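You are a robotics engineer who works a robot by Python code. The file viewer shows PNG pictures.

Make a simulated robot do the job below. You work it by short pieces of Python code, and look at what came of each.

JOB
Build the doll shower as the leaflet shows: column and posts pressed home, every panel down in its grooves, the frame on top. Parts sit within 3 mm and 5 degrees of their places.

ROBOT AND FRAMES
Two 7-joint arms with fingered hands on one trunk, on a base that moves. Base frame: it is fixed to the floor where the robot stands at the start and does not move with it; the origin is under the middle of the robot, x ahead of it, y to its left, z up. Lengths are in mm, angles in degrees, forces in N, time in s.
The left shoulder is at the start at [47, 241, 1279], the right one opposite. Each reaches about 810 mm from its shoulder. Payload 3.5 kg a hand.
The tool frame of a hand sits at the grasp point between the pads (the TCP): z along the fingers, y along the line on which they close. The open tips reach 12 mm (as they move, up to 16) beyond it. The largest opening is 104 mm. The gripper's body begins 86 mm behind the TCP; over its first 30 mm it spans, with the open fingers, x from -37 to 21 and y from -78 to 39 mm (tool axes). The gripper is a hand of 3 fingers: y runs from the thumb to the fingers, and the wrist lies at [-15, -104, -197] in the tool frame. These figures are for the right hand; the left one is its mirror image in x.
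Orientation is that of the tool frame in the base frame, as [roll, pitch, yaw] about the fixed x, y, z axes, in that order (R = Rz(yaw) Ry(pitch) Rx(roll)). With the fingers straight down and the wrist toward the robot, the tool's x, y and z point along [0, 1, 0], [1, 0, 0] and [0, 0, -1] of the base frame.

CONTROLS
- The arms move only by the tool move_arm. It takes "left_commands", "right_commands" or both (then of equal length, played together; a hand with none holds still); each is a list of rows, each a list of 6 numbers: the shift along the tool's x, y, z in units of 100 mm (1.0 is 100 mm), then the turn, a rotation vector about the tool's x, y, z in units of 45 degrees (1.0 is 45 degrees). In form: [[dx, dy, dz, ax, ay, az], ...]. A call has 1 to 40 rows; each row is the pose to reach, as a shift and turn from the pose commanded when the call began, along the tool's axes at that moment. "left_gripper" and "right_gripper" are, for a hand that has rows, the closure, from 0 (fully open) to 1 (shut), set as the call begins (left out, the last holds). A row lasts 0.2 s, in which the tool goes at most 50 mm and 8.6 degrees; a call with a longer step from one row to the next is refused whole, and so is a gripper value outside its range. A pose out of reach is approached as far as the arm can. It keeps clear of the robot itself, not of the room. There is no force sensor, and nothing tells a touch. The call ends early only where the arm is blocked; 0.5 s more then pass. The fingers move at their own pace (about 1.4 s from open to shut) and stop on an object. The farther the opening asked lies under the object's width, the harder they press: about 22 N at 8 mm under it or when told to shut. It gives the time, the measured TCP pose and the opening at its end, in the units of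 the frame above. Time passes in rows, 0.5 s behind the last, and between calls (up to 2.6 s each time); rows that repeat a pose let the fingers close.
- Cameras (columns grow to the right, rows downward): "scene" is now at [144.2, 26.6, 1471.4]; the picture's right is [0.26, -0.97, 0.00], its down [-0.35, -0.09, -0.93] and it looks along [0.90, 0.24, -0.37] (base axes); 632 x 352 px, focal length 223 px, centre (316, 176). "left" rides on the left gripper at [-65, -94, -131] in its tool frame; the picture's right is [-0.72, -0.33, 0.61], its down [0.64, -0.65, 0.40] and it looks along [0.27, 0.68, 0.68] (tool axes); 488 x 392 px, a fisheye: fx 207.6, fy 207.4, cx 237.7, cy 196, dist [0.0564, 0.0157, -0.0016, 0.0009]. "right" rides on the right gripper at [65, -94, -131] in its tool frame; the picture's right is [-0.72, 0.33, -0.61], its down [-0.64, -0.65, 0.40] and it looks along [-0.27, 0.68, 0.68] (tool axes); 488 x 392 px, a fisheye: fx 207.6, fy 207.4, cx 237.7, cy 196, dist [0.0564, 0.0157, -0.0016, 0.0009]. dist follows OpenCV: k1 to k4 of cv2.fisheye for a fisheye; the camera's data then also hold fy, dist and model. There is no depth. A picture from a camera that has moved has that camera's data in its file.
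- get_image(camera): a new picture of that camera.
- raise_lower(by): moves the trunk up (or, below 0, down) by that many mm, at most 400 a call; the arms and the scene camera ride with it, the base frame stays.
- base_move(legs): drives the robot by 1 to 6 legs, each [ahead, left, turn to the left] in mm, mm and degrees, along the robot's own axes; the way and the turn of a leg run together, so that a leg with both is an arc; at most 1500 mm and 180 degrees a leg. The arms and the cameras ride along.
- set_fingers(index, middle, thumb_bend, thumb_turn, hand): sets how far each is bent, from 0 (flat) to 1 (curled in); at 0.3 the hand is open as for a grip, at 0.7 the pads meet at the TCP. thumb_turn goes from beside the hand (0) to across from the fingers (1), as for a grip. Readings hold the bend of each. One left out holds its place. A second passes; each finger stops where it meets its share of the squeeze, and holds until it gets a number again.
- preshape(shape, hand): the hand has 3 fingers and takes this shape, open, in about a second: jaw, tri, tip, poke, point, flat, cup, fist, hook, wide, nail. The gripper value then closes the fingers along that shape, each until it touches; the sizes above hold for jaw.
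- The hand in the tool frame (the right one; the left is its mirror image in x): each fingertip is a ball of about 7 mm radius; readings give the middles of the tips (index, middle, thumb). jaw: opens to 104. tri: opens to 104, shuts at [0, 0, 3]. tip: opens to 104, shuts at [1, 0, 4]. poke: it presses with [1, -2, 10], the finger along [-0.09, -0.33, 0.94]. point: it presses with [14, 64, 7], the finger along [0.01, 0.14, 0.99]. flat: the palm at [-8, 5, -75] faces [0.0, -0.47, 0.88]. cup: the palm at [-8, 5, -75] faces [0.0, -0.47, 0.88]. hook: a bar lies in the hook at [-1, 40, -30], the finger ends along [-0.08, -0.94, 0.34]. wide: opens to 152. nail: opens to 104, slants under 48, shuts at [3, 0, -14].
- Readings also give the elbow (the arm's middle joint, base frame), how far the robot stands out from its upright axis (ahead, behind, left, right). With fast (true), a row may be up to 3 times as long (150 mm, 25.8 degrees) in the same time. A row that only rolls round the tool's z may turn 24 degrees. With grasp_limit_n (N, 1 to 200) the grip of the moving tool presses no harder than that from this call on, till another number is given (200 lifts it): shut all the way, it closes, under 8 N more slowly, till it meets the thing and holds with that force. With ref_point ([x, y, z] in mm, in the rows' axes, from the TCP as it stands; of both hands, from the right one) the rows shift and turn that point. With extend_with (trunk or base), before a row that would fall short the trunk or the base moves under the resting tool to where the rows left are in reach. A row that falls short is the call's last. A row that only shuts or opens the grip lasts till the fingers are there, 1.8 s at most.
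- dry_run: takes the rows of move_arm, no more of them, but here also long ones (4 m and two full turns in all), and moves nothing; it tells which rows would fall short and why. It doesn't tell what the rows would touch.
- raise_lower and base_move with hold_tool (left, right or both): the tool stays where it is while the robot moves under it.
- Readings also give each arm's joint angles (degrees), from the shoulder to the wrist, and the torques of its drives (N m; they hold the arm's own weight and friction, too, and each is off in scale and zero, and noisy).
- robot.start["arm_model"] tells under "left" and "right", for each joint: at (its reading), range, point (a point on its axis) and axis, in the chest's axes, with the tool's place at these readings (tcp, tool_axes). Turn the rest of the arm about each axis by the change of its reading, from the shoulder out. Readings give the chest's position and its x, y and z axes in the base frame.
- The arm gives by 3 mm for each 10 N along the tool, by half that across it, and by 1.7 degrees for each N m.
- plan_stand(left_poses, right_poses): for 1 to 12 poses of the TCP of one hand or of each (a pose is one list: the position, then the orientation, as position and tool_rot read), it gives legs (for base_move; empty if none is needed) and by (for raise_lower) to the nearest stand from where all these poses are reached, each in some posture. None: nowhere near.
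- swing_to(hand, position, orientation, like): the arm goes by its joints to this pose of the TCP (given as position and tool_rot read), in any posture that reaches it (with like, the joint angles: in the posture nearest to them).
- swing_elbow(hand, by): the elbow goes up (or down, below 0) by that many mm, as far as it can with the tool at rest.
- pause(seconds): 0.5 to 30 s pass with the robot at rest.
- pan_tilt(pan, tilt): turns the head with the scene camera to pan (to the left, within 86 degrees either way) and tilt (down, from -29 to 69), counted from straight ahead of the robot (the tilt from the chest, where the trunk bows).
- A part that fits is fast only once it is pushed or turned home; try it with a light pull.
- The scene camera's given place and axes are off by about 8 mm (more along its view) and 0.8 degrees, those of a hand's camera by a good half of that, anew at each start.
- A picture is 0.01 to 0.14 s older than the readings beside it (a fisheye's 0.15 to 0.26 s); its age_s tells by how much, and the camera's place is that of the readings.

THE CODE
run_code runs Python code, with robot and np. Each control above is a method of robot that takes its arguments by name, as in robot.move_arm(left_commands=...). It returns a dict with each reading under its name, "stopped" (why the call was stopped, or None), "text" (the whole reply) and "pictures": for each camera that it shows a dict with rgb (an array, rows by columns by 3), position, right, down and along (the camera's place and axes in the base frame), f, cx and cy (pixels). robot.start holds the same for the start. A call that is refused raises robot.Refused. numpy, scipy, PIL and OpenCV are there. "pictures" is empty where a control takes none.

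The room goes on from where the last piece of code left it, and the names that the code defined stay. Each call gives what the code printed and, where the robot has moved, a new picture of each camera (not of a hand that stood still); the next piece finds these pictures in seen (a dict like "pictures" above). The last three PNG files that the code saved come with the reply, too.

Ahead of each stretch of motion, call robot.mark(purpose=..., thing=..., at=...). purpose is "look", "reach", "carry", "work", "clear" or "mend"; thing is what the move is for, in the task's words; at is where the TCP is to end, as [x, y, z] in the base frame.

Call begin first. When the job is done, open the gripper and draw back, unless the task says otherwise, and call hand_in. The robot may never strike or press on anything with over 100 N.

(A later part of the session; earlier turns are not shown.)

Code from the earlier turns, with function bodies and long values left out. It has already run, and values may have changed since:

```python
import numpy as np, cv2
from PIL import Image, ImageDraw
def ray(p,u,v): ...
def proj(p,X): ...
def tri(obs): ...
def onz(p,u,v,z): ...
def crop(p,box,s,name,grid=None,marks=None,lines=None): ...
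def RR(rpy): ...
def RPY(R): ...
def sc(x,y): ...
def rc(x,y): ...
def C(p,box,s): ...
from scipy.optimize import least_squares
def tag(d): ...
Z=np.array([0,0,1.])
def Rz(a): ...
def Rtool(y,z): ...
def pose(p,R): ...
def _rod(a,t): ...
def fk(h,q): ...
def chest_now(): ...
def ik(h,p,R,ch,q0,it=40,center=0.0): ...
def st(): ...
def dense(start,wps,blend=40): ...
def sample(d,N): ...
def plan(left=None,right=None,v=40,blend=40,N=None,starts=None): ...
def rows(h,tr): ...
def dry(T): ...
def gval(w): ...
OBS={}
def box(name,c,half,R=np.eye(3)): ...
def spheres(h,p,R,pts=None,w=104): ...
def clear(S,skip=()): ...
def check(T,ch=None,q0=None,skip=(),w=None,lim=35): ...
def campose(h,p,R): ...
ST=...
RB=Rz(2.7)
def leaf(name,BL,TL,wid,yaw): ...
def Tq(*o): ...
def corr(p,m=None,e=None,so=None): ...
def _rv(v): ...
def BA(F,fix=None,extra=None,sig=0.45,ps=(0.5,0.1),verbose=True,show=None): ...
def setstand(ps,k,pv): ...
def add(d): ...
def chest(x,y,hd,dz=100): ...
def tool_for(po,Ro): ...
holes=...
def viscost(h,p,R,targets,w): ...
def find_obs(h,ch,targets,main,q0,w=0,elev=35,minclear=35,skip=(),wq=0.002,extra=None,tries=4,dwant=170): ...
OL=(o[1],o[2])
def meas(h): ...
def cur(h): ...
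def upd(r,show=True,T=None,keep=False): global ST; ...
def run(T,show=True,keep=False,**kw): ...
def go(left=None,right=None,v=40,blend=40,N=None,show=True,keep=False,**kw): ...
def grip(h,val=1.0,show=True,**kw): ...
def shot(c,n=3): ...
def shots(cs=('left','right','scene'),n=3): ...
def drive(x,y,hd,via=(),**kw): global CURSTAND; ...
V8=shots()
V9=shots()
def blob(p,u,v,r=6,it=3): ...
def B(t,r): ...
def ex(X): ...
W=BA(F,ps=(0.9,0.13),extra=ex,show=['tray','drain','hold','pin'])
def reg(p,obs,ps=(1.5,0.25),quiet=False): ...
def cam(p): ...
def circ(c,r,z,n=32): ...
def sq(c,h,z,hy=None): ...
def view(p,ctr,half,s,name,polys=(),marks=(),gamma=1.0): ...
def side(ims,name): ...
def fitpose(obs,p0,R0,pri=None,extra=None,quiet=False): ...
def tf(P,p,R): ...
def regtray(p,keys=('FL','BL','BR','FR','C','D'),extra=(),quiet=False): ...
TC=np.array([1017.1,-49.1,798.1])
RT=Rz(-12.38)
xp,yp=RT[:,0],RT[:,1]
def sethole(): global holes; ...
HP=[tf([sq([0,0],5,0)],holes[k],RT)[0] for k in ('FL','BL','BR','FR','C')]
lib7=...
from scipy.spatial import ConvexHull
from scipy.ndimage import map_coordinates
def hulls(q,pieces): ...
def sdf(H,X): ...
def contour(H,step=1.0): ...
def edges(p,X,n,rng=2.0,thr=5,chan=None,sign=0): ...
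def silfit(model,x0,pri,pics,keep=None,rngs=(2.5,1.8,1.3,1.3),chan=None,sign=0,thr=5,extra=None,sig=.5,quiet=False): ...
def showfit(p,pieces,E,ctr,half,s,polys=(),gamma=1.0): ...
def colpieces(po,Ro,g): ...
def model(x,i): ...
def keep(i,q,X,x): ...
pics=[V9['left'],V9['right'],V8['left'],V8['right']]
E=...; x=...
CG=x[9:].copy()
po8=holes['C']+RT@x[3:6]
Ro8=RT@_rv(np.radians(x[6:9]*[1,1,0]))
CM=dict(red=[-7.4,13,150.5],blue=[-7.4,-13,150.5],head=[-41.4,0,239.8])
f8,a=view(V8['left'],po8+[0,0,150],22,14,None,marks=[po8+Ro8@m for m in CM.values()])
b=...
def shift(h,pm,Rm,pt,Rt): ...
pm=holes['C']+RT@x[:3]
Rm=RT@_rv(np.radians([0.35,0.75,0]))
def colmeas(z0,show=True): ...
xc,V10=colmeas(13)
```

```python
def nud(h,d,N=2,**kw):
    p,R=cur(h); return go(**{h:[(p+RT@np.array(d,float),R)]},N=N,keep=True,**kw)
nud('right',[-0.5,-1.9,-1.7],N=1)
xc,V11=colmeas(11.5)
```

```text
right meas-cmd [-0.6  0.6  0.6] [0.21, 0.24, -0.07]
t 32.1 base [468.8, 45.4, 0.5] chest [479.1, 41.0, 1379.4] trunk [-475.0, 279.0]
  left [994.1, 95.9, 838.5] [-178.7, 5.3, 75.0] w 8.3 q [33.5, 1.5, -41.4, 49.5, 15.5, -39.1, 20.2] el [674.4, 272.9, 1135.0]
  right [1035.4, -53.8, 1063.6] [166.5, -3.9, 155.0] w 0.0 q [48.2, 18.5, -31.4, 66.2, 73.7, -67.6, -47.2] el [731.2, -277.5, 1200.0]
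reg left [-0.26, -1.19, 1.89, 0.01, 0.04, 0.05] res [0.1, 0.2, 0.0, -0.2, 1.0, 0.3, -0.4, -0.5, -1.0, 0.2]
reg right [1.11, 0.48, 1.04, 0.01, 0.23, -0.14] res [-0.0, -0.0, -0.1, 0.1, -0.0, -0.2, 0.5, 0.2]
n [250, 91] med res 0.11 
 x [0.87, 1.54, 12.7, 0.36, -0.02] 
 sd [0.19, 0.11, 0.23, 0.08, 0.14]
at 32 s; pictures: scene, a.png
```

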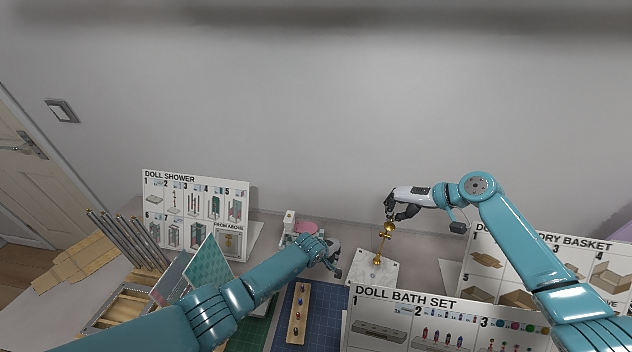

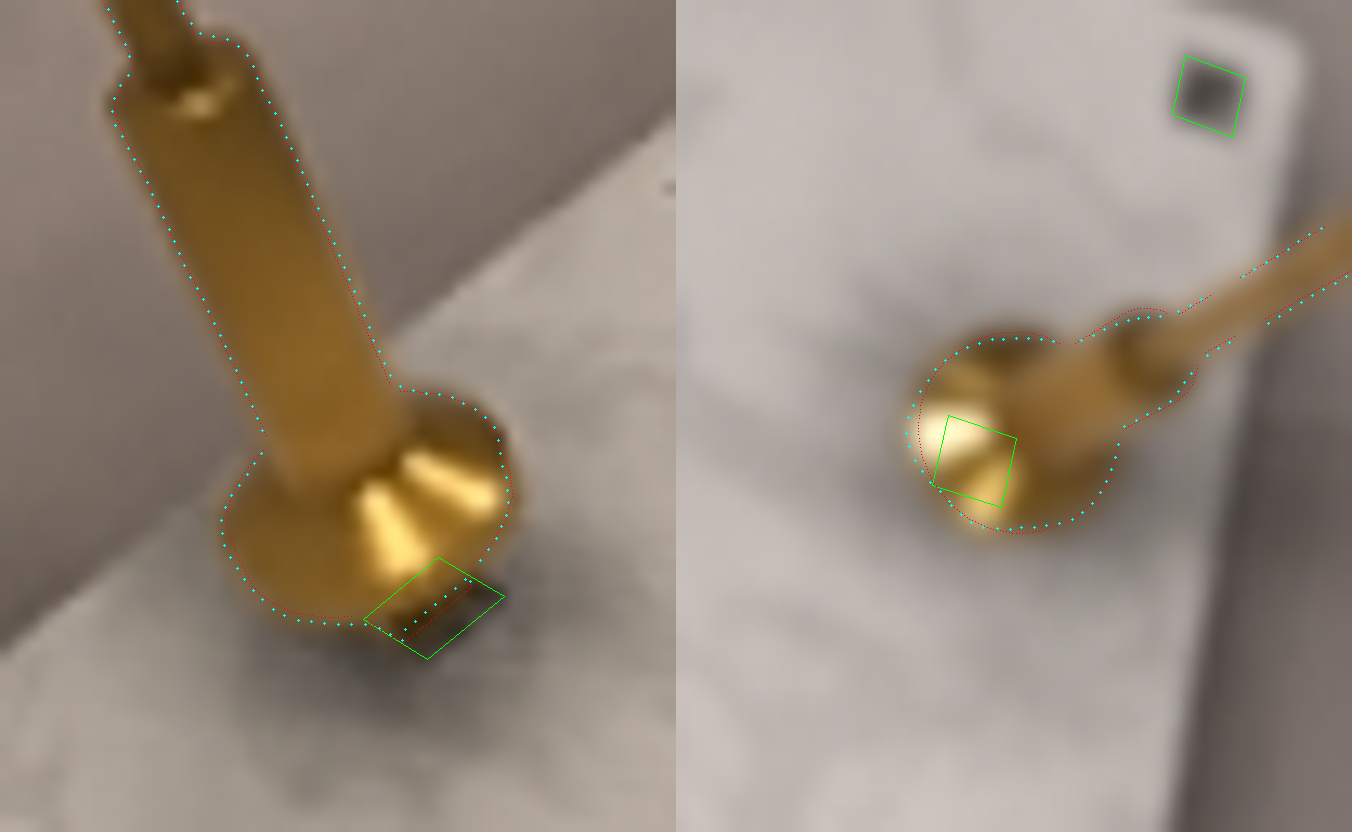

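```python
def flow(pa,pb,c,h):
    u,v=int(c[0]),int(c[1]); g=lambda p:cv2.cvtColor(p['rgb'],cv2.COLOR_RGB2GRAY).astype(np.float32)
    A=g(pa)[v-h:v+h,u-h:u+h]; Bm=g(pb); M=np.array([[1,0,u-h],[0,1,v-h]],np.float32)
    cc,M=cv2.findTransformECC(A,Bm,M,cv2.MOTION_TRANSLATION,(3,100,1e-5),None,1); return np.round([M[0,2]-(u-h),M[1,2]-(v-h),cc],2).tolist()
ft=holes['C']+[0,0,18]
for c in ('left','right'):
    q=cam(V10[c]); print(c,'foot',flow(V10[c],V11[c],proj(q,ft),7),[ (k,flow(V10[c],V11[c],proj(q,holes[k]),7)) for k in ('FL','BL','BR')])
print('mixer',flow(V10['right'],V11['right'],(191,281),12),'head',flow(V10['right'],V11['right'],(200,232),14))
side([view(v['left'],(310,112),16,14,None,gamma=.6)[1] for v in (V9,V10,V11)],'a.png')
print(ST['right_joint torques'])
```

```text
left foot [0.17, -0.03, 1.0] [('FL', [0.04, -0.02, 1.0]), ('BL', [0.11, -0.01, 1.0]), ('BR', [0.02, -0.03, 1.0])]
right foot [0.01, -0.0, 1.0] [('FL', [0.16, -0.42, 0.99]), ('BL', [0.16, -0.36, 1.0]), ('BR', [0.11, -0.34, 1.0])]
mixer [-0.05, 0.01, 1.0] head [-0.01, -0.02, 1.0]
[12.46, 1.62, 3.78, 4.61, 0.5, 0.5, 0.17]
at 32 s; pictures: a.png
```

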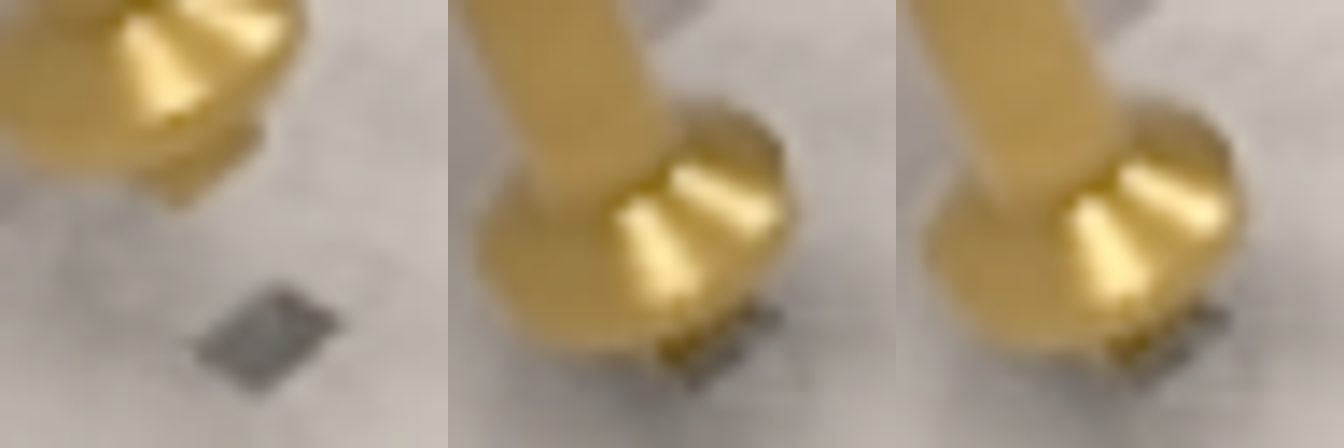

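```python
r=robot.get_image(camera='left'); print(r['text'], r['pictures']['left']['age_s'], r['taken'])
xc,V12=colmeas(11.5)
for c in ('left','right'):
    q=cam(V10[c]); print(c,'foot',flow(V10[c],V12[c],proj(q,ft),7),[ (k,flow(V10[c],V12[c],proj(q,holes[k]),7)) for k in ('FL','BL','BR')])
```

```text
taken 0.218 
reg left [-0.26, -1.2, 1.88, 0.01, 0.04, 0.05] res [0.1, 0.2, 0.0, -0.2, 1.0, 0.3, -0.4, -0.5, -1.0, 0.3]
reg right [1.1, 0.48, 1.07, 0.01, 0.24, -0.14] res [-0.0, 0.0, -0.1, 0.2, 0.0, -0.2, 0.5, 0.1]
n [250, 91] med res 0.1 
 x [0.87, 1.55, 12.66, 0.36, -0.03] 
 sd [0.19, 0.1, 0.23, 0.07, 0.14]
left foot [0.14, -0.05, 1.0] [('FL', [0.04, -0.01, 1.0]), ('BL', [0.11, -0.01, 1.0]), ('BR', [0.04, -0.02, 1.0])]
right foot [0.01, -0.01, 1.0] [('FL', [0.15, -0.41, 1.0]), ('BL', [0.18, -0.36, 1.0]), ('BR', [0.1, -0.33, 1.0])]
at 32 s; pictures: a.png
```

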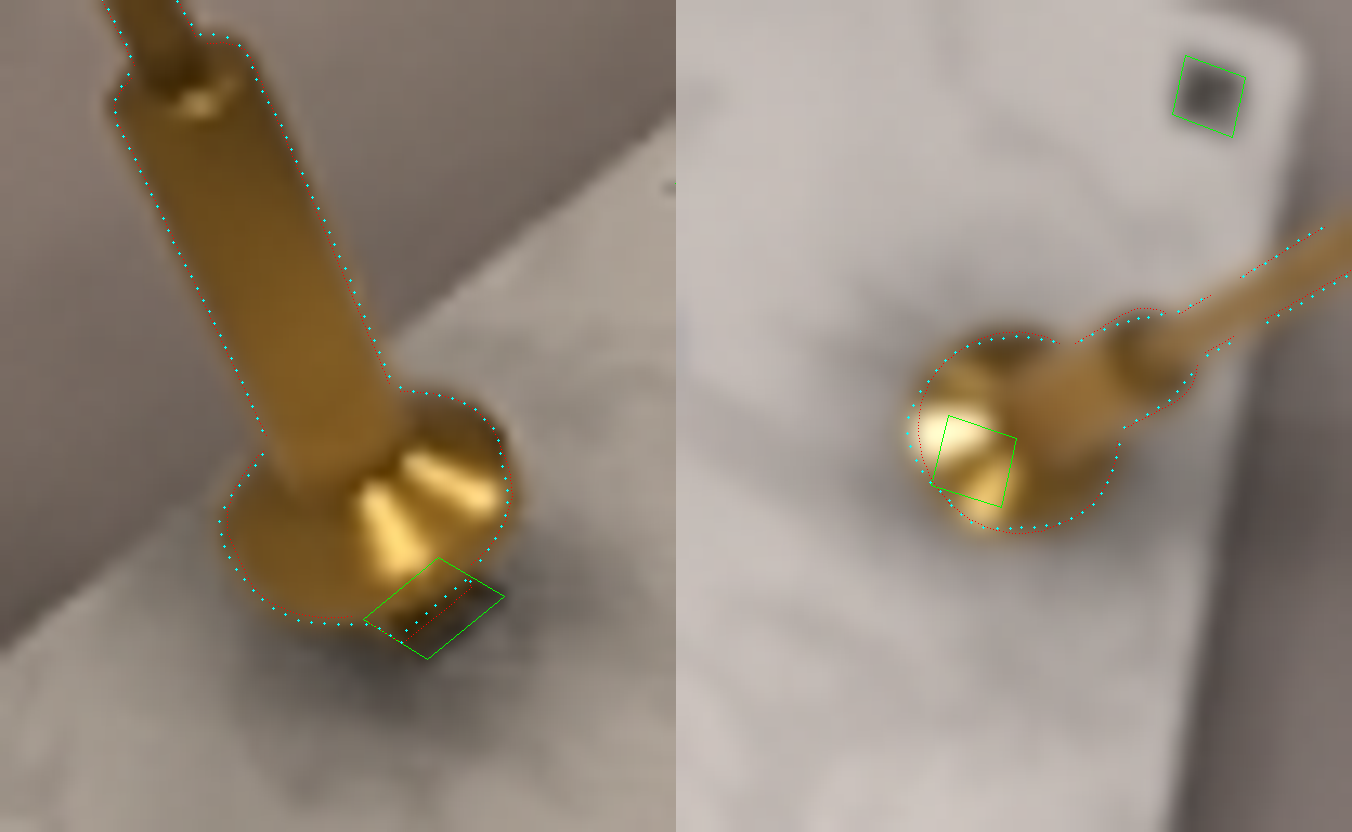

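```python
def wait(s=0.5,show=False): return upd(robot.pause(seconds=s),show,None,True)
wait(show=True)
xc,V12=colmeas(11.5)
for c in ('left','right'):
    q=cam(V10[c]); print(c,'foot',flow(V10[c],V12[c],proj(q,ft),7),[ (k,flow(V10[c],V12[c],proj(q,holes[k]),7)) for k in ('FL','BL','BR')])
```

```text
t 32.6 base [468.8, 45.3, 0.5] chest [479.1, 41.0, 1379.4] trunk [-475.0, 279.0]
  left [994.1, 95.8, 838.5] [-178.7, 5.3, 75.0] w 8.3 q [33.5, 1.5, -41.4, 49.5, 15.5, -39.1, 20.2] el [674.4, 272.9, 1135.0]
  right [1035.5, -53.9, 1063.7] [166.5, -3.9, 155.0] w 0.0 q [48.2, 18.5, -31.4, 66.2, 73.7, -67.6, -47.2] el [731.2, -277.5, 1200.0]
reg left [-0.29, -1.01, 1.89, 0.05, 0.05, 0.02] res [-0.0, 0.2, 0.2, -0.1, 0.7, 0.1, -0.4, -0.3, -0.8, 0.1]
reg right [0.4, 1.08, 1.09, -0.1, 0.14, -0.11] res [-0.0, 0.1, -0.0, 0.4, -0.1, -0.5, 0.4, 0.2]
n [248, 91] med res 0.1 
 x [0.25, 0.34, 11.46, 0.33, -0.01] 
 sd [0.18, 0.1, 0.23, 0.08, 0.14]
left foot [1.59, 0.48, 0.98] [('FL', [0.04, -0.0, 1.0]), ('BL', [0.1, 0.05, 1.0]), ('BR', [0.07, 0.06, 1.0])]
right foot [0.02, -0.01, 1.0] [('FL', [0.84, -1.09, 1.0]), ('BL', [0.82, -1.05, 0.99]), ('BR', [0.85, -0.9, 1.0])]
at 33 s; pictures: scene, a.png
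```

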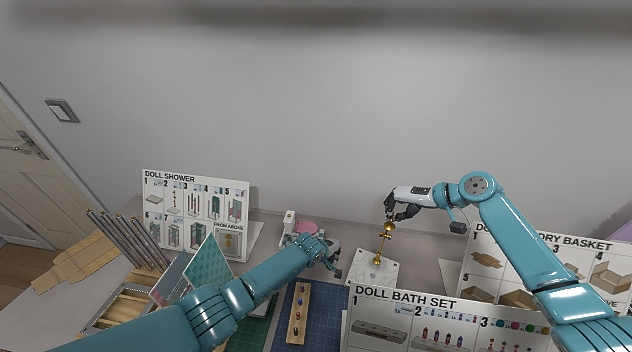

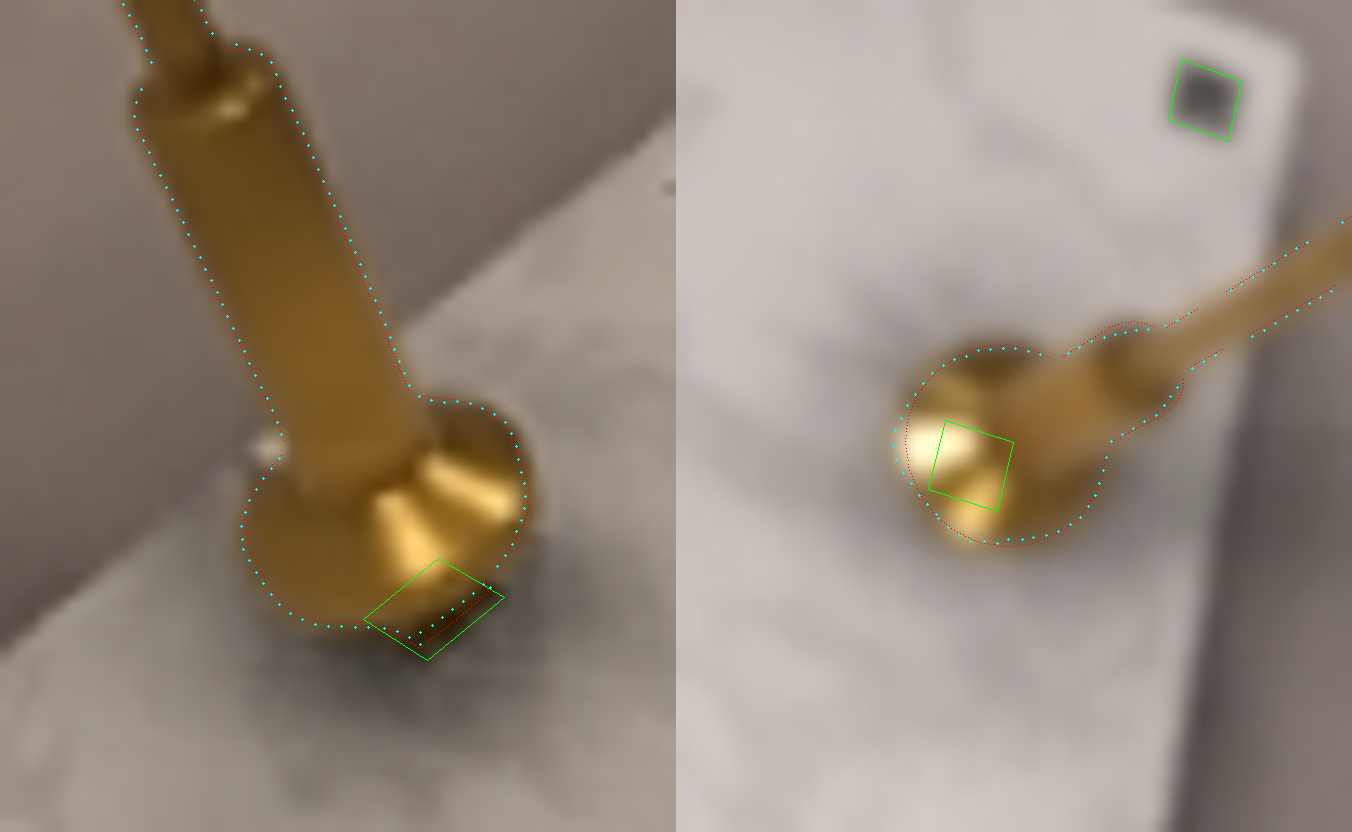

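```python
robot.mark(purpose="work",thing="column",at=(cur('right')[0]-[0,0,15]).tolist())
p,R=cur('right')
run({'right':[(p+RT@np.array(d),R) for d in ([-.2,-.3,-.5],[-.2,-.3,-2],[-.2,-.3,-4],[-.2,-.3,-6],[-.2,-.3,-7])]},keep=True)
wait()
xc,V13=colmeas(5)
print('in hand: foot',flow(V12['right'],V13['right'],(150,307),7),'mixer',flow(V12['right'],V13['right'],(191,281),12),'head',flow(V12['right'],V13['right'],(200,232),14)); print(ST['right_joint torques'])
```

```text
right meas-cmd [ 1.3  0.5 -0.1] [0.21, 0.24, -0.07]
t 33.8 base [468.8, 45.3, 0.5] chest [479.1, 41.1, 1379.4] trunk [-475.0, 279.0]
  left [994.1, 95.8, 838.5] [-178.6, 5.4, 75.1] w 8.3 q [33.5, 1.5, -41.4, 49.5, 15.5, -39.1, 20.2] el [674.0, 273.7, 1136.0]
  right [1037.0, -54.1, 1055.9] [166.5, -3.9, 155.0] w 0.0 q [47.8, 18.3, -31.4, 65.1, 73.9, -67.1, -48.4] el [728.9, -275.7, 1196.3]
reg left [-0.22, -0.99, 1.9, 0.07, 0.05, 0.01] res [0.0, 0.3, 0.4, -0.2, 0.5, 0.2, -0.3, -0.3, -1.1, -0.1]
reg right [0.69, 0.62, 0.83, -0.02, 0.15, -0.1] res [-0.2, -0.0, -0.1, 0.2, -0.2, -0.2, 1.0, 0.2]
n [239, 91] med res 0.1 
 x [-0.01, -0.23, 4.56, 0.48, 0.22] 
 sd [0.18, 0.1, 0.22, 0.07, 0.13]
in hand: foot [-0.14, -0.47, 0.99] mixer [-0.19, -0.28, 0.99] head [0.01, -0.07, 1.0]
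[12.74, 0.94, 3.56, 4.49, 0.55, 0.41, 0.13]
at 34 s; pictures: scene, right, a.png
```

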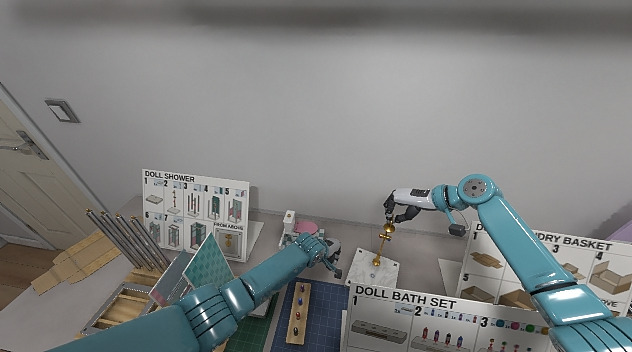

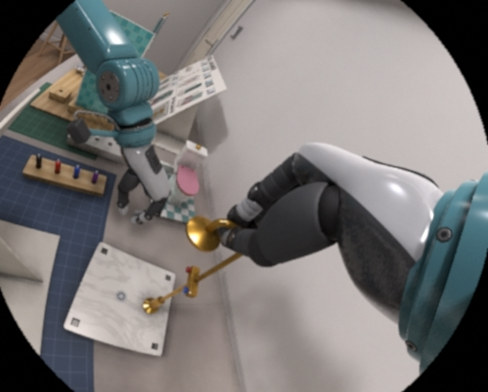

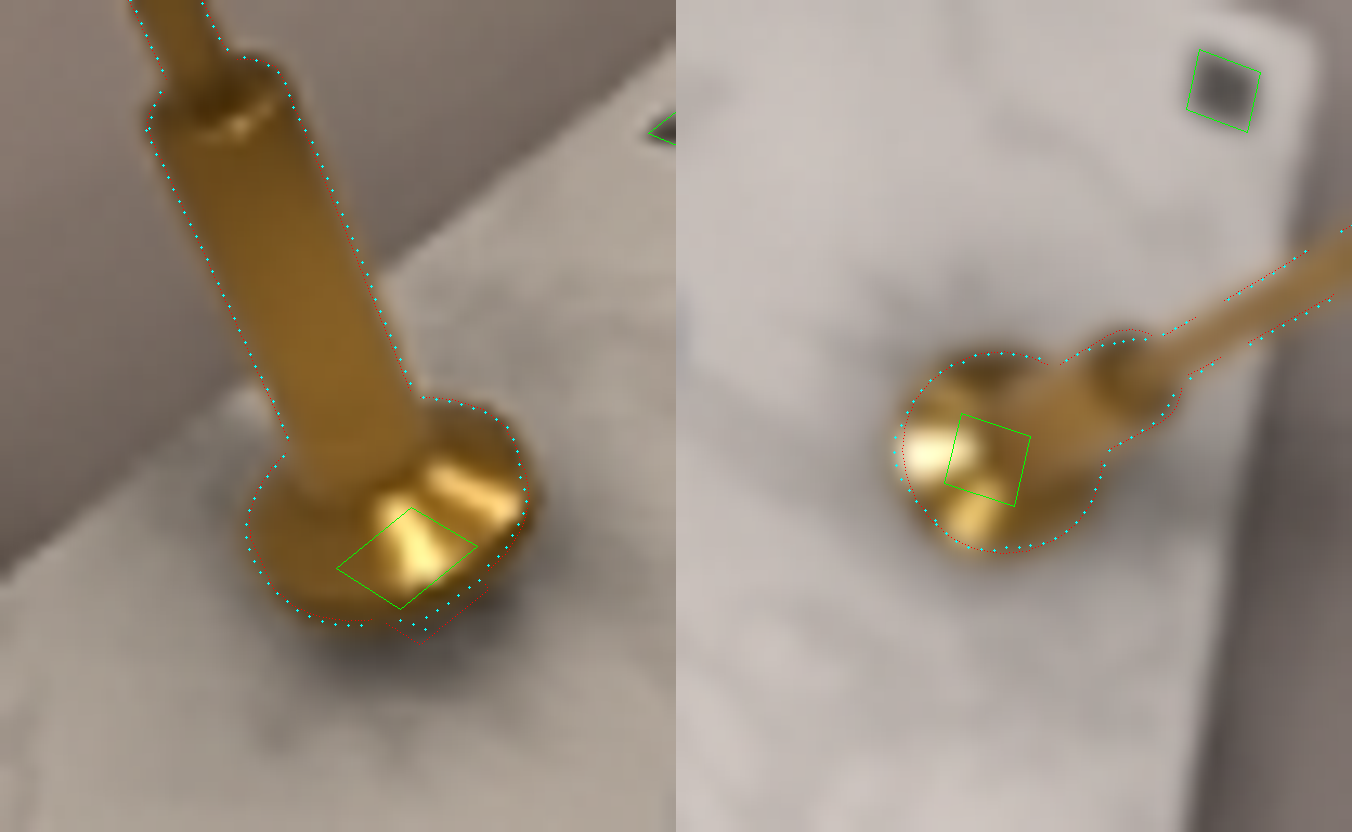

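```python
def force(h,tau0):
    t,R,pts,axs=fk(h,ST[h+'_joint angles']); c,Rc_=chest_now(); J=np.cross(axs,t-pts)/1000@Rc_.T
    d=np.array(ST[h+'_joint torques'])-tau0; return np.linalg.lstsq(J,d,rcond=None)[0]
tau0=np.array(ST['right_joint torques'])
p,R=cur('right')
run({'right':[(p+[0,0,-d],R) for d in (2,4,6,7.5,8.5)]},keep=True)
wait()
print('force',force('right',tau0),ST['right_joint torques'],ST['right_fingertips'])
xc,V14=colmeas(1)
print('in hand: foot',flow(V12['right'],V14['right'],(150,307),7),'mixer',flow(V12['right'],V14['right'],(191,281),12),'head',flow(V12['right'],V14['right'],(200,232),14))
```

```text
right meas-cmd [-1.2  2.2  5.1] [-0.09, -0.17, -0.06]
t 35.5 base [468.7, 45.4, 0.5] chest [479.3, 42.5, 1381.1] trunk [-475.0, 279.0]
  left [993.4, 96.4, 839.4] [-178.8, 5.4, 75.0] w 8.3 q [33.5, 1.5, -41.4, 49.4, 15.5, -39.0, 20.2] el [671.7, 275.3, 1135.9]
  right [1034.5, -52.4, 1052.6] [166.6, -3.4, 155.0] w 0.0 q [47.5, 18.0, -31.6, 64.8, 73.6, -66.5, -49.0] el [731.2, -272.2, 1193.4]
force [ 2.  -2.1 -7.9] [9.28, 3.31, 1.86, 1.75, -0.82, 0.18, -0.09] [[5.8, 1.4, 2.8], [-9.9, 2.2, 3.7], [0.0, -2.0, 0.9]]
reg left [0.7, -0.82, 2.1, 0.02, 0.05, -0.03] res [0.2, 0.3, 0.2, -0.2, 0.8, 0.1, -0.7, -0.4, -0.7, 0.2]
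reg right [0.69, 0.98, 1.43, -0.05, 0.16, -0.13] res [-0.1, -0.0, -0.3, 0.4, -0.0, -0.4, 0.9, 0.1]
n [231, 90] med res 0.1 
 x [0.05, 0.02, 1.06, 0.1, -0.04] 
 sd [0.18, 0.1, 0.22, 0.08, 0.14]
in hand: foot [-0.4, -0.3, 0.96] mixer [-0.32, -0.49, 0.98] head [0.23, -0.91, 1.0]
at 36 s; pictures: scene, right, a.png
```

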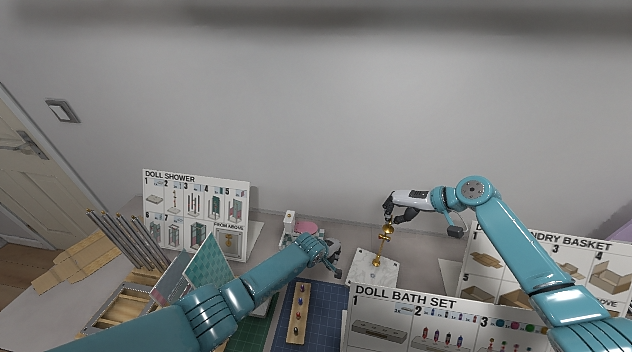

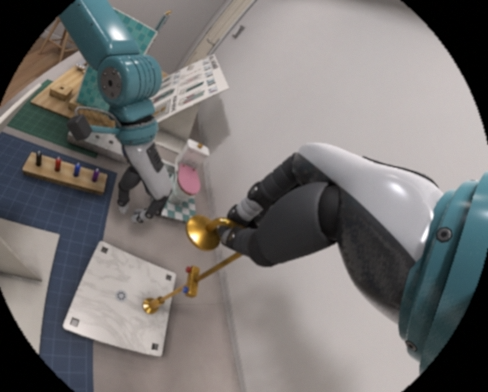

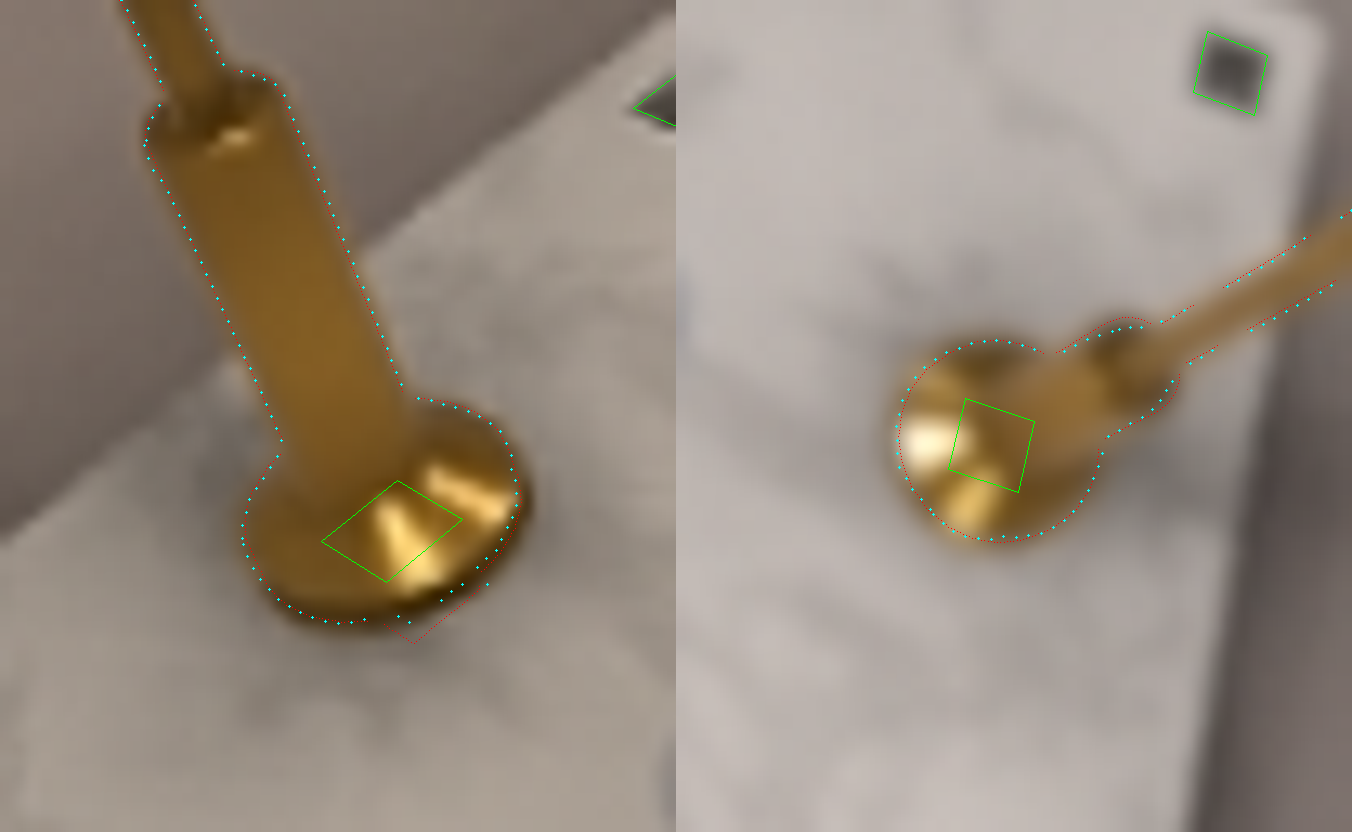

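```python
p,R=cur('right')
run({'right':[(p+[0,0,-d],R) for d in (2,4,6,7)]},keep=True)
wait()
print('force',force('right',tau0),ST['right_joint torques'],ST['right_fingertips'])
xc,V15=colmeas(1)
print('in hand: foot',flow(V12['right'],V15['right'],(150,307),7),'mixer',flow(V12['right'],V15['right'],(191,281),12),'head',flow(V12['right'],V15['right'],(200,232),14))
q=cam(V14['left']); print('left: foot',flow(V14['left'],V15['left'],proj(q,holes['C']+[0,0,6]),9),'sleeve',flow(V14['left'],V15['left'],proj(q,holes['C']+[0,0,50]),8),[(k,flow(V14['left'],V15['left'],proj(q,holes[k]),8)) for k in ('BL','BR','D')])
```

```text
right meas-cmd [ 0.2  4.4 10.9] [0.59, -0.6, -0.01]
t 37.2 base [468.8, 45.4, 0.5] chest [479.0, 42.6, 1381.1] trunk [-475.0, 279.0]
  left [993.3, 96.4, 839.4] [-178.8, 5.4, 75.0] w 8.3 q [33.5, 1.5, -41.4, 49.4, 15.5, -39.0, 20.2] el [671.5, 272.9, 1133.8]
  right [1035.9, -50.2, 1051.4] [165.8, -3.3, 155.1] w 0.0 q [47.2, 17.8, -31.3, 64.5, 73.9, -65.9, -49.6] el [729.5, -272.7, 1193.4]
force [ -1.2  -4.2 -13.1] [5.31, 4.9, -0.01, 0.25, -1.75, -0.77, -0.3] [[6.7, 1.0, 3.7], [-10.2, 2.4, 1.9], [0.0, -2.0, 0.9]]
reg left [0.93, -0.76, 2.18, 0.04, 0.03, -0.04] res [0.2, 0.4, 0.3, -0.3, 0.4, 0.1, -0.6, -0.3, -0.4, 0.1]
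reg right [0.54, 0.28, 0.62, 0.04, 0.09, -0.11] res [-0.1, 0.0, -0.1, 0.0, -0.0, -0.2, 0.5, 0.2]
n [233, 92] med res 0.1 
 x [-0.07, 0.07, 1.23, -0.06, -0.19] 
 sd [0.18, 0.1, 0.23, 0.08, 0.14]
in hand: foot [-1.73, 1.9, 0.97] mixer [-1.49, 0.76, 0.99] head [-1.04, -1.03, 1.0]
left: foot [-0.02, 0.11, 0.99] sleeve [0.05, 0.32, 0.97] [('BL', [-0.05, 0.12, 1.0]), ('BR', [-0.0, 0.12, 1.0]), ('D', [-0.11, 0.09, 0.99])]
at 38 s; pictures: scene, a.png
```

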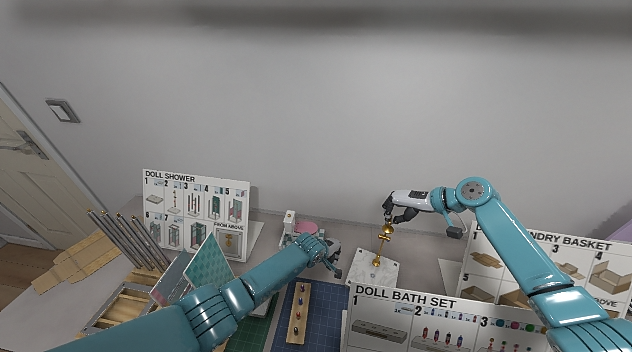

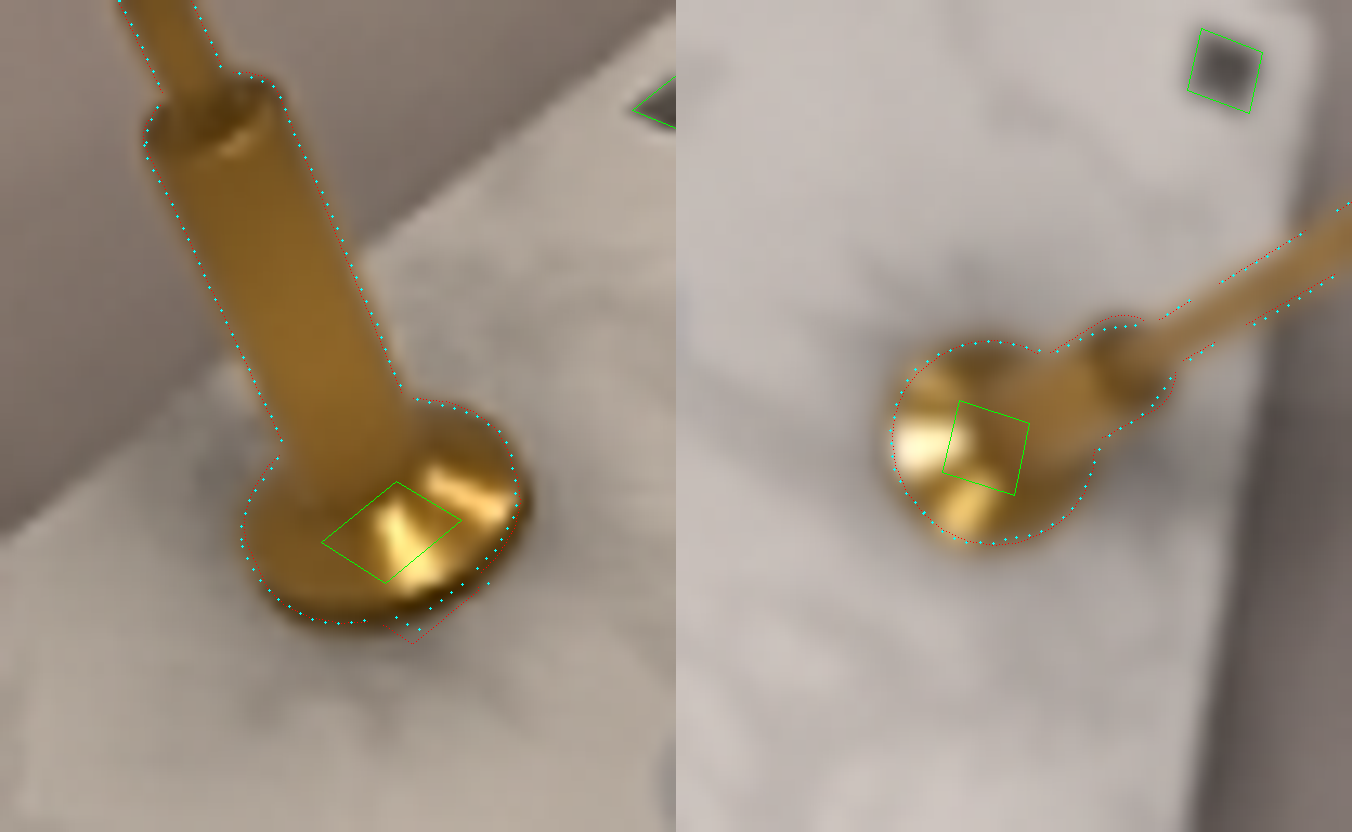

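```python
p,R=cur('right')
run({'right':[(p+[0,0,d],R) for d in (4,8,11,13,14.5)]},keep=True)
wait()
print('force',force('right',tau0),ST['right_joint torques'],ST['right_fingertips'])
xc,V16=colmeas(1)
print('in hand: foot',flow(V12['right'],V16['right'],(150,307),7),'mixer',flow(V12['right'],V16['right'],(191,281),12),'head',flow(V12['right'],V16['right'],(200,232),14))
def lflow(Va,Vb,pts):
    q=cam(Va['left']); print('left:',[flow(Va['left'],Vb['left'],proj(q,X),8) for X in pts],[(k,flow(Va['left'],Vb['left'],proj(q,holes[k]),8)) for k in ('BL','BR','FR','FL','D')])
lflow(V15,V16,[holes['C']+[0,0,6],holes['C']+[0,0,50]])
```

```text
right meas-cmd [-0.2  0.7 -2.6] [-0.06, 0.14, -0.05]
t 38.9 base [468.8, 45.3, 0.5] chest [479.6, 40.9, 1380.0] trunk [-475.0, 279.0]
  left [995.6, 97.4, 839.3] [-178.7, 5.4, 75.0] w 8.3 q [33.4, 1.6, -41.4, 49.6, 15.5, -39.1, 20.2] el [676.7, 275.2, 1131.1]
  right [1035.5, -53.9, 1052.4] [166.7, -3.7, 155.0] w 0.0 q [47.6, 18.1, -31.5, 64.9, 73.5, -66.8, -48.7] el [729.3, -276.3, 1194.9]
force [ 1.  -0.4  6.1] [16.38, 0.74, 5.32, 6.16, 1.05, 1.05, 0.16] [[5.5, 0.6, 3.7], [-10.0, 1.2, 2.7], [0.5, -2.9, 1.1]]
reg left [3.62, 0.66, 0.3, -0.64, 0.04, -1.02] res [1.3, 0.7, -0.3, -0.1, 0.8, 0.4, -0.9, -0.8, -1.2, -0.0]
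reg right [-0.5, 0.6, 1.73, 0.35, -0.41, -1.16] res [-0.7, 0.7, -0.7, -0.1, 0.7, -0.8, 0.8, 0.1]
n [230, 90] med res 0.1 
 x [0.19, -0.07, 0.51, -0.01, -0.13] 
 sd [0.19, 0.1, 0.23, 0.08, 0.15]
in hand: foot [0.33, -1.03, 0.97] mixer [0.14, -0.43, 0.98] head [0.06, -0.89, 1.0]
left: [[-0.5, -1.35, 0.98], [-0.14, -1.81, 0.98]] [('BL', [-0.88, -2.28, 0.99]), ('BR', [0.76, -0.51, 0.99]), ('FR', [-0.27, 0.97, 0.99]), ('FL', [-3.28, -1.1, 0.99]), ('D', [-1.02, -0.67, 0.96])]
at 39 s; pictures: scene, right, a.png
```

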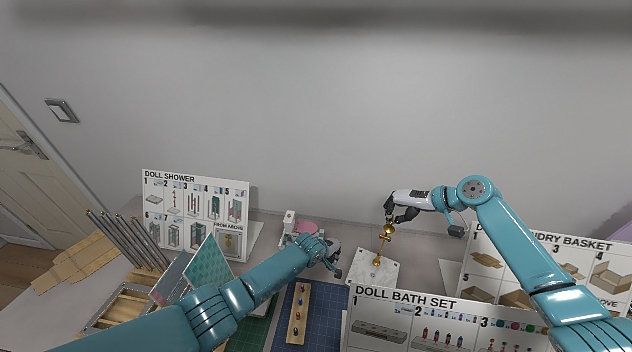

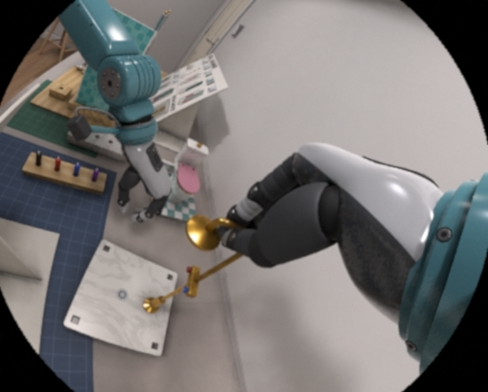

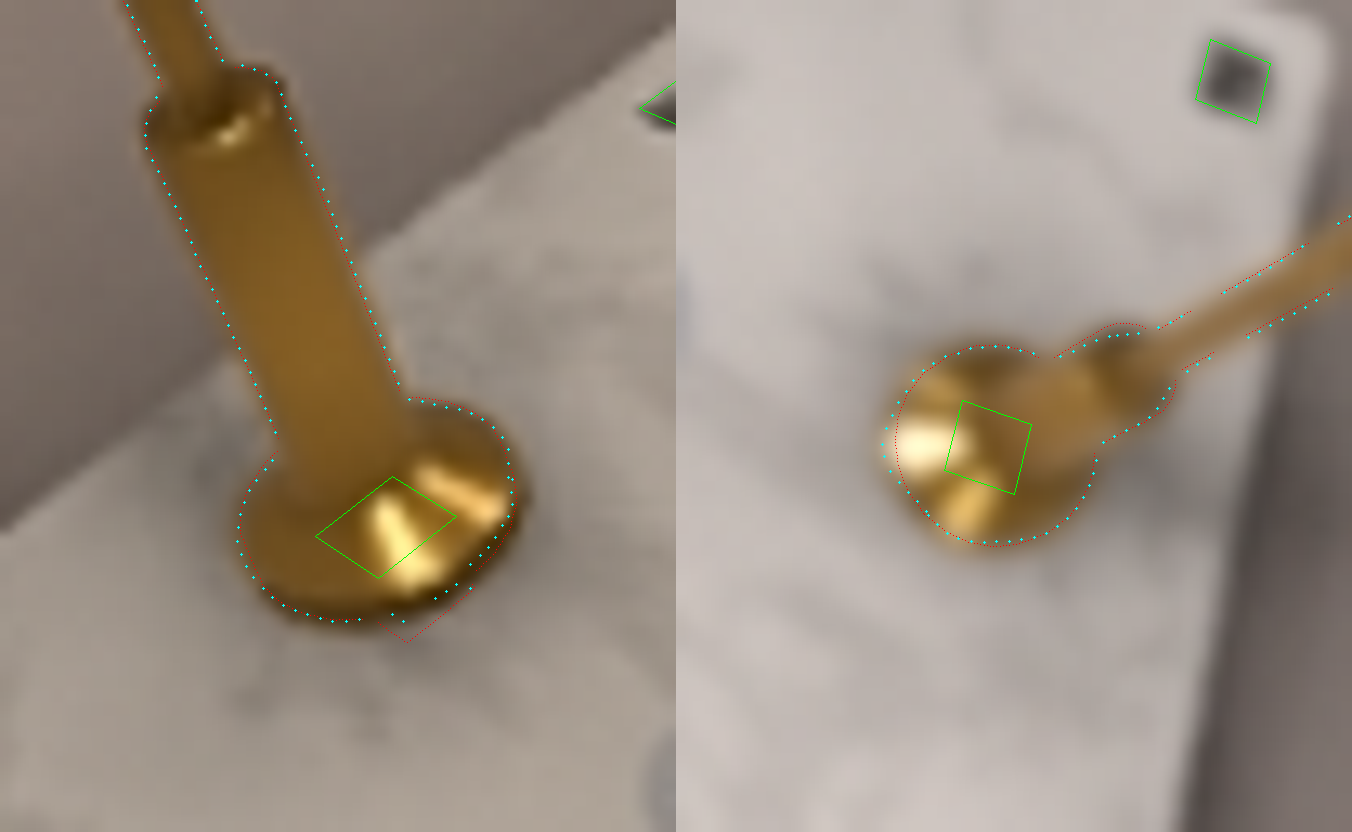

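```python
p,R=cur('right')
run({'right':[(p+[0,0,-2],R),(p+[0,0,-3.5],R)]},keep=True,show=False)
robot.mark(purpose="clear",thing="column",at=(p+[0,0,80]).tolist())
grip('right',gval(42))
wait()
print('force',force('right',tau0),ST['right_fingertips'])
xc,V17=colmeas(1)
lflow(V15,V17,[holes['C']+[0,0,6],holes['C']+[0,0,50]])
```

```text
right meas-cmd [-0.   0.3  0.3] [-0.23, 0.0, 0.05]
t 41.6 base [468.8, 45.3, 0.5] chest [479.3, 40.9, 1380.1] trunk [-475.0, 279.0]
  left [995.4, 97.3, 839.2] [-178.7, 5.4, 75.0] w 8.3 q [33.5, 1.5, -41.4, 49.5, 15.5, -39.1, 20.2] el [673.2, 272.4, 1132.8]
  right [1035.7, -54.3, 1051.8] [166.8, -3.5, 155.1] w 42.1 q [47.7, 18.0, -31.5, 64.5, 73.4, -66.7, -49.0] el [731.5, -273.7, 1196.1]
force [-0.1  0.2 -0.4] [[5.7, 28.1, 4.0], [-10.8, 28.7, 3.9], [0.0, -28.9, 2.8]]
reg left [4.91, -0.26, -0.82, -0.72, -0.22, -1.02] res [1.7, 0.2, -1.1, -0.3, 0.1, 0.8, -0.4, -0.3, -0.3, -0.3]
reg right [-0.43, 0.35, 0.78, 0.45, -0.45, -1.23] res [-0.8, 0.7, -0.4, -0.8, 0.5, -0.4, 0.9, 0.6]
n [230, 90] med res 0.09 
 x [-0.03, -0.07, 0.91, -0.61, -0.53] 
 sd [0.19, 0.1, 0.23, 0.08, 0.15]
left: [[-0.68, -0.81, 0.99], [-0.91, -0.82, 0.98]] [('BL', [-0.91, -1.64, 0.98]), ('BR', [0.45, -0.54, 0.98]), ('FR', [-1.12, 1.43, 0.99]), ('FL', [-4.38, -0.42, 0.99]), ('D', [-1.69, -0.16, 0.97])]
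at 42 s; pictures: scene, right, a.png
```

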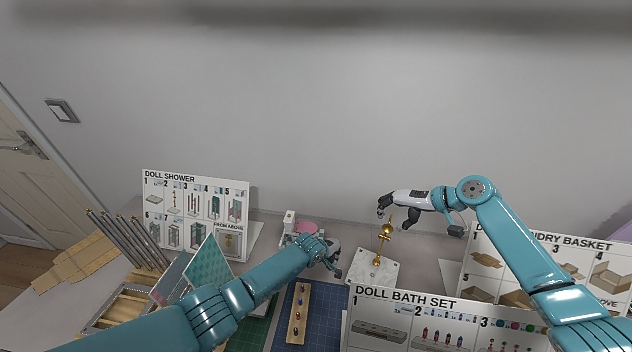

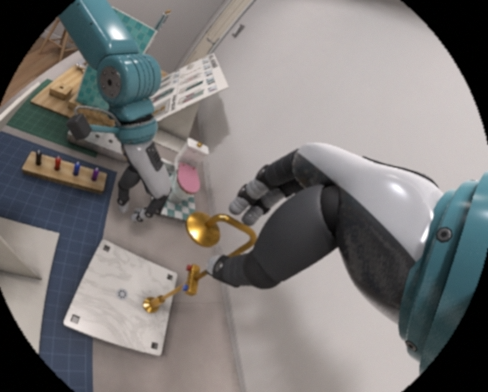

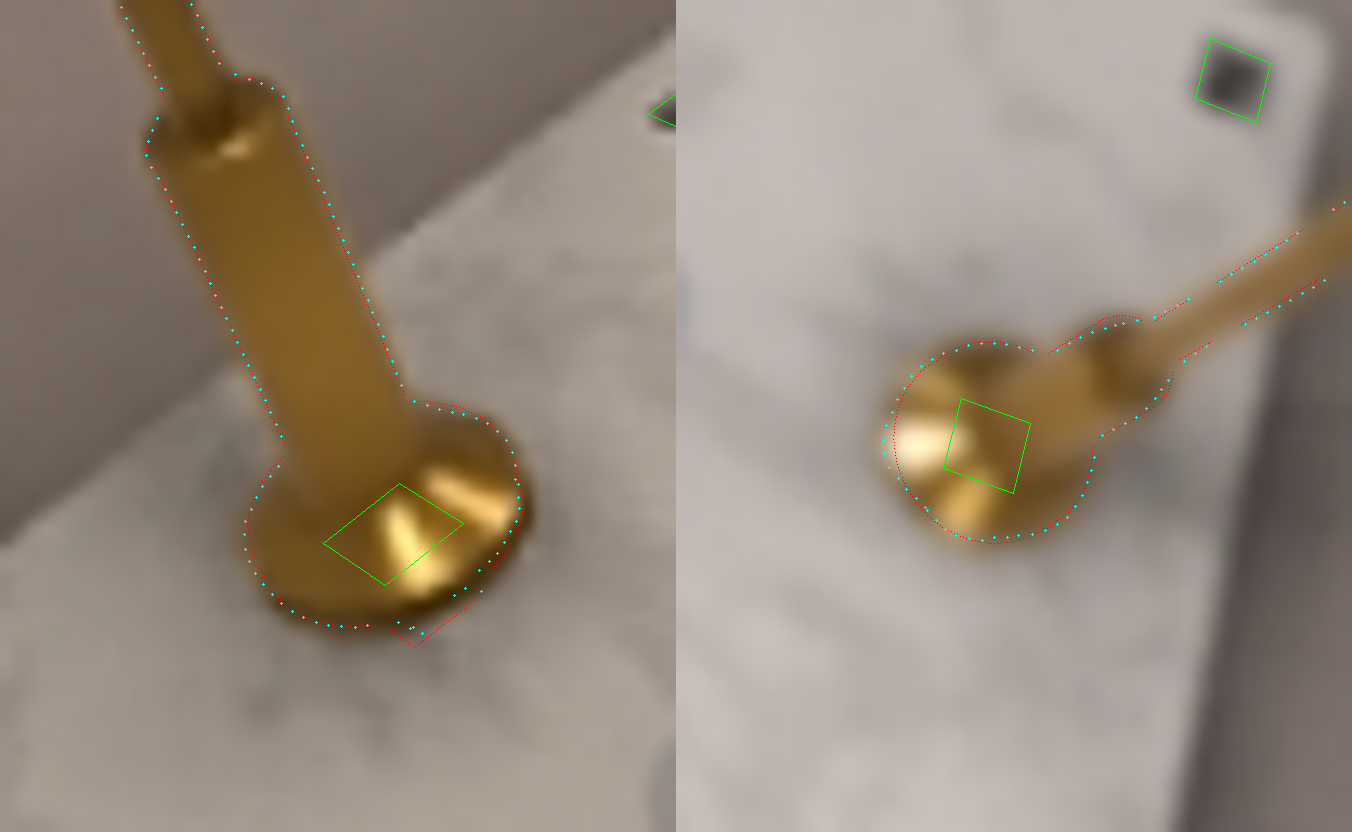

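```python
lib8=r'''
TYAW=-12.38
def settray(c,yaw):
    global TC,RT,xp,yp,TYAW,HP
    TC=np.array([c[0],c[1],798.1]); TYAW=yaw; RT=Rz(yaw); xp,yp=RT[:,0],RT[:,1]; sethole()
    box('tray',TC-[0,0,10],[76,76,10],RT); box('cabin',TC+[0,0,150],[74,74,160],RT)
    HP=[tf([sq([0,0],5.15,0)],holes[k],RT)[0] for k in ('FL','BL','BR','FR','C')]
def holeobs(p,keys):
    q=cam(p); obs=[]
    for k in keys:
        u,v=proj(q,holes[k]); P=proj(q,tf([sq([0,0],7.5 if k=='D' else 5,0)],holes[k],RT)[0]); r=np.linalg.norm(P-[u,v],axis=1).max()*(.8 if k=='D' else 1)+2.2
        if not(r<u<p['rgb'].shape[1]-r and r<v<p['rgb'].shape[0]-r): continue
        b=blob(p,u,v,r,6); obs.append((RT.T@(holes[k]-TC),b[:3]+(.35 if k=='D' else .2,)))
    return obs
def regall(pk,ps=(1.3,0.15),tp=(3,3,1.5),extra=(),its=2,quiet=False):
    c0=TC.copy(); y0=TYAW
    for it in range(its):
        O=[holeobs(p,k)+[e for e in extra if e[1][0] is p] for p,k in pk]
        def res(x):
            R=Rz(y0+x[2]); c=c0+[x[0],x[1],0]; r=[]
            for i,((p,k),ob) in enumerate(zip(pk,O)):
                q=corr(p,None,x[3+6*i:9+6*i]); r+=[(proj(q,c+R@X)-o[1:3])/(o[3] if len(o)>3 else .35) for X,o in ob]
            return np.concatenate(r+[x[:3]/np.array(tp),x[3:]/np.array(([ps[0]]*3+[ps[1]]*3)*len(pk))])
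        s=least_squares(res,np.zeros(3+6*len(pk)),loss='soft_l1',f_scale=2); x=s.x
        settray(c0+[x[0],x[1],0],y0+x[2])
        for i,(p,k) in enumerate(pk): p['E']=x[3+6*i:9+6*i].copy()
    if not quiet: print('tray',TC,round(TYAW,2),'E',np.round(x[3:],1).tolist(),'res',np.round(s.fun[:-len(x)],1).tolist())
'''
open('lib8.py','w').write(lib8); exec(lib8)
regall([(V17['left'],('FL','BL','BR','FR','D')),(V17['right'],('FL','BL','BR','D'))])
box('column',holes['C']+RT@[-28,0,135],[31,17,132],RT); OBS.pop('cabin',None)
for i in range(1,5): box('post%d'%i,[*W['pin%d'%i][:2],955],[7,7,150],RB)
TH=32
def Rpost(Rb,th=TH): return Rtool(Rb[:,0],Rb[:,1]*np.cos(np.radians(th))-Z*np.sin(np.radians(th)))
def brel(v):
    c,Rc_=chest_now(); hd=np.degrees(np.arctan2(Rc_[1,0],Rc_[0,0])); b=c-Rz(hd)@[13,0,0]; return np.array([b[0],b[1],0])+Rz(hd)@np.array(v,float)
p,R=cur('right'); LTR=[470,255,1155]
T=plan(left=[(np.array([975,150,960.]),OL[1]),(brel(LTR),OL[1])],right=[(p+[0,0,75],R),(brel([425,-50,1165]),Rpost(RB))],v=42,blend=70); e=check(T,skip=('cabin',),lim=45); dry(T)
ch=chest(420,598,0)
for nm,pp in [('pre',[845,548,1165]),('grasp',[861,606,1080]),('up',[861,606,1370])]:
    q,er,pts=ik('right',pp,Rpost(RB),ch,e['right'],it=60,center=.3); print(nm,np.round(q),round(er,1),pts[3],{k:(round(v[0]),v[1]) for k,v in clear(spheres('right',np.array(pp),Rpost(RB),pts,42)).items() if v[0]<50})
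```

```text
tray [1016.9  -48.   798.1] -13.87 E [1.6, 1.1, 0.3, -0.1, 0.1, 0.1, 0.2, 1.0, 1.1, 0.0, 0.0, -0.1] res [0.1, 0.4, 0.1, -0.1, 1.0, 0.3, -0.5, -0.4, -0.4, -0.2, -0.1, 0.8, 0.1, -0.3, -0.3, -0.4, 0.7, 0.1]
left rows 15 ikerr 0.0 limit margin (24, 6) q [34.0, 42.0, -17.0, 115.0, 51.0, -91.0, 20.0] elbow [ 642.   478.1 1200.6] {}
right rows 15 ikerr 0.0 limit margin (19, 4) q [13.0, 19.0, -15.0, 125.0, 48.0, -66.0, 52.0] elbow [ 587.5 -291.9 1104. ] {'column': (-2, 'finger', 0)}
arm-arm 148
every row is in reach
left fingertips at the last pose, as now bent (base frame): [[943.0, 293.0, 1151.0], [947.0, 310.0, 1149.0], [920.0, 306.0, 1152.0]]
right fingertips at the last pose, as now bent (base frame): [[919.0, 5.0, 1168.0], [919.0, -4.0, 1153.0], [862.0, -2.0, 1163.0]]
pre [ 13.  20. -15. 125.  49. -66.  51.] 0.0 [ 538.3  262.7 1105.6] {}
grasp [ 11.  12. -24. 110.  42. -52.  43.] 0.0 [ 525.4  306.1 1090.7] {'teal': (42, 'forearm'), 'post3': (30, 'finger'), 'post4': (11, 'finger')}
up [ 52.   9. -20. 123.  48. -93.  77.] 0.0 [ 701.2  319.9 1210.8] {}
at 42 s; pictures: scene
```

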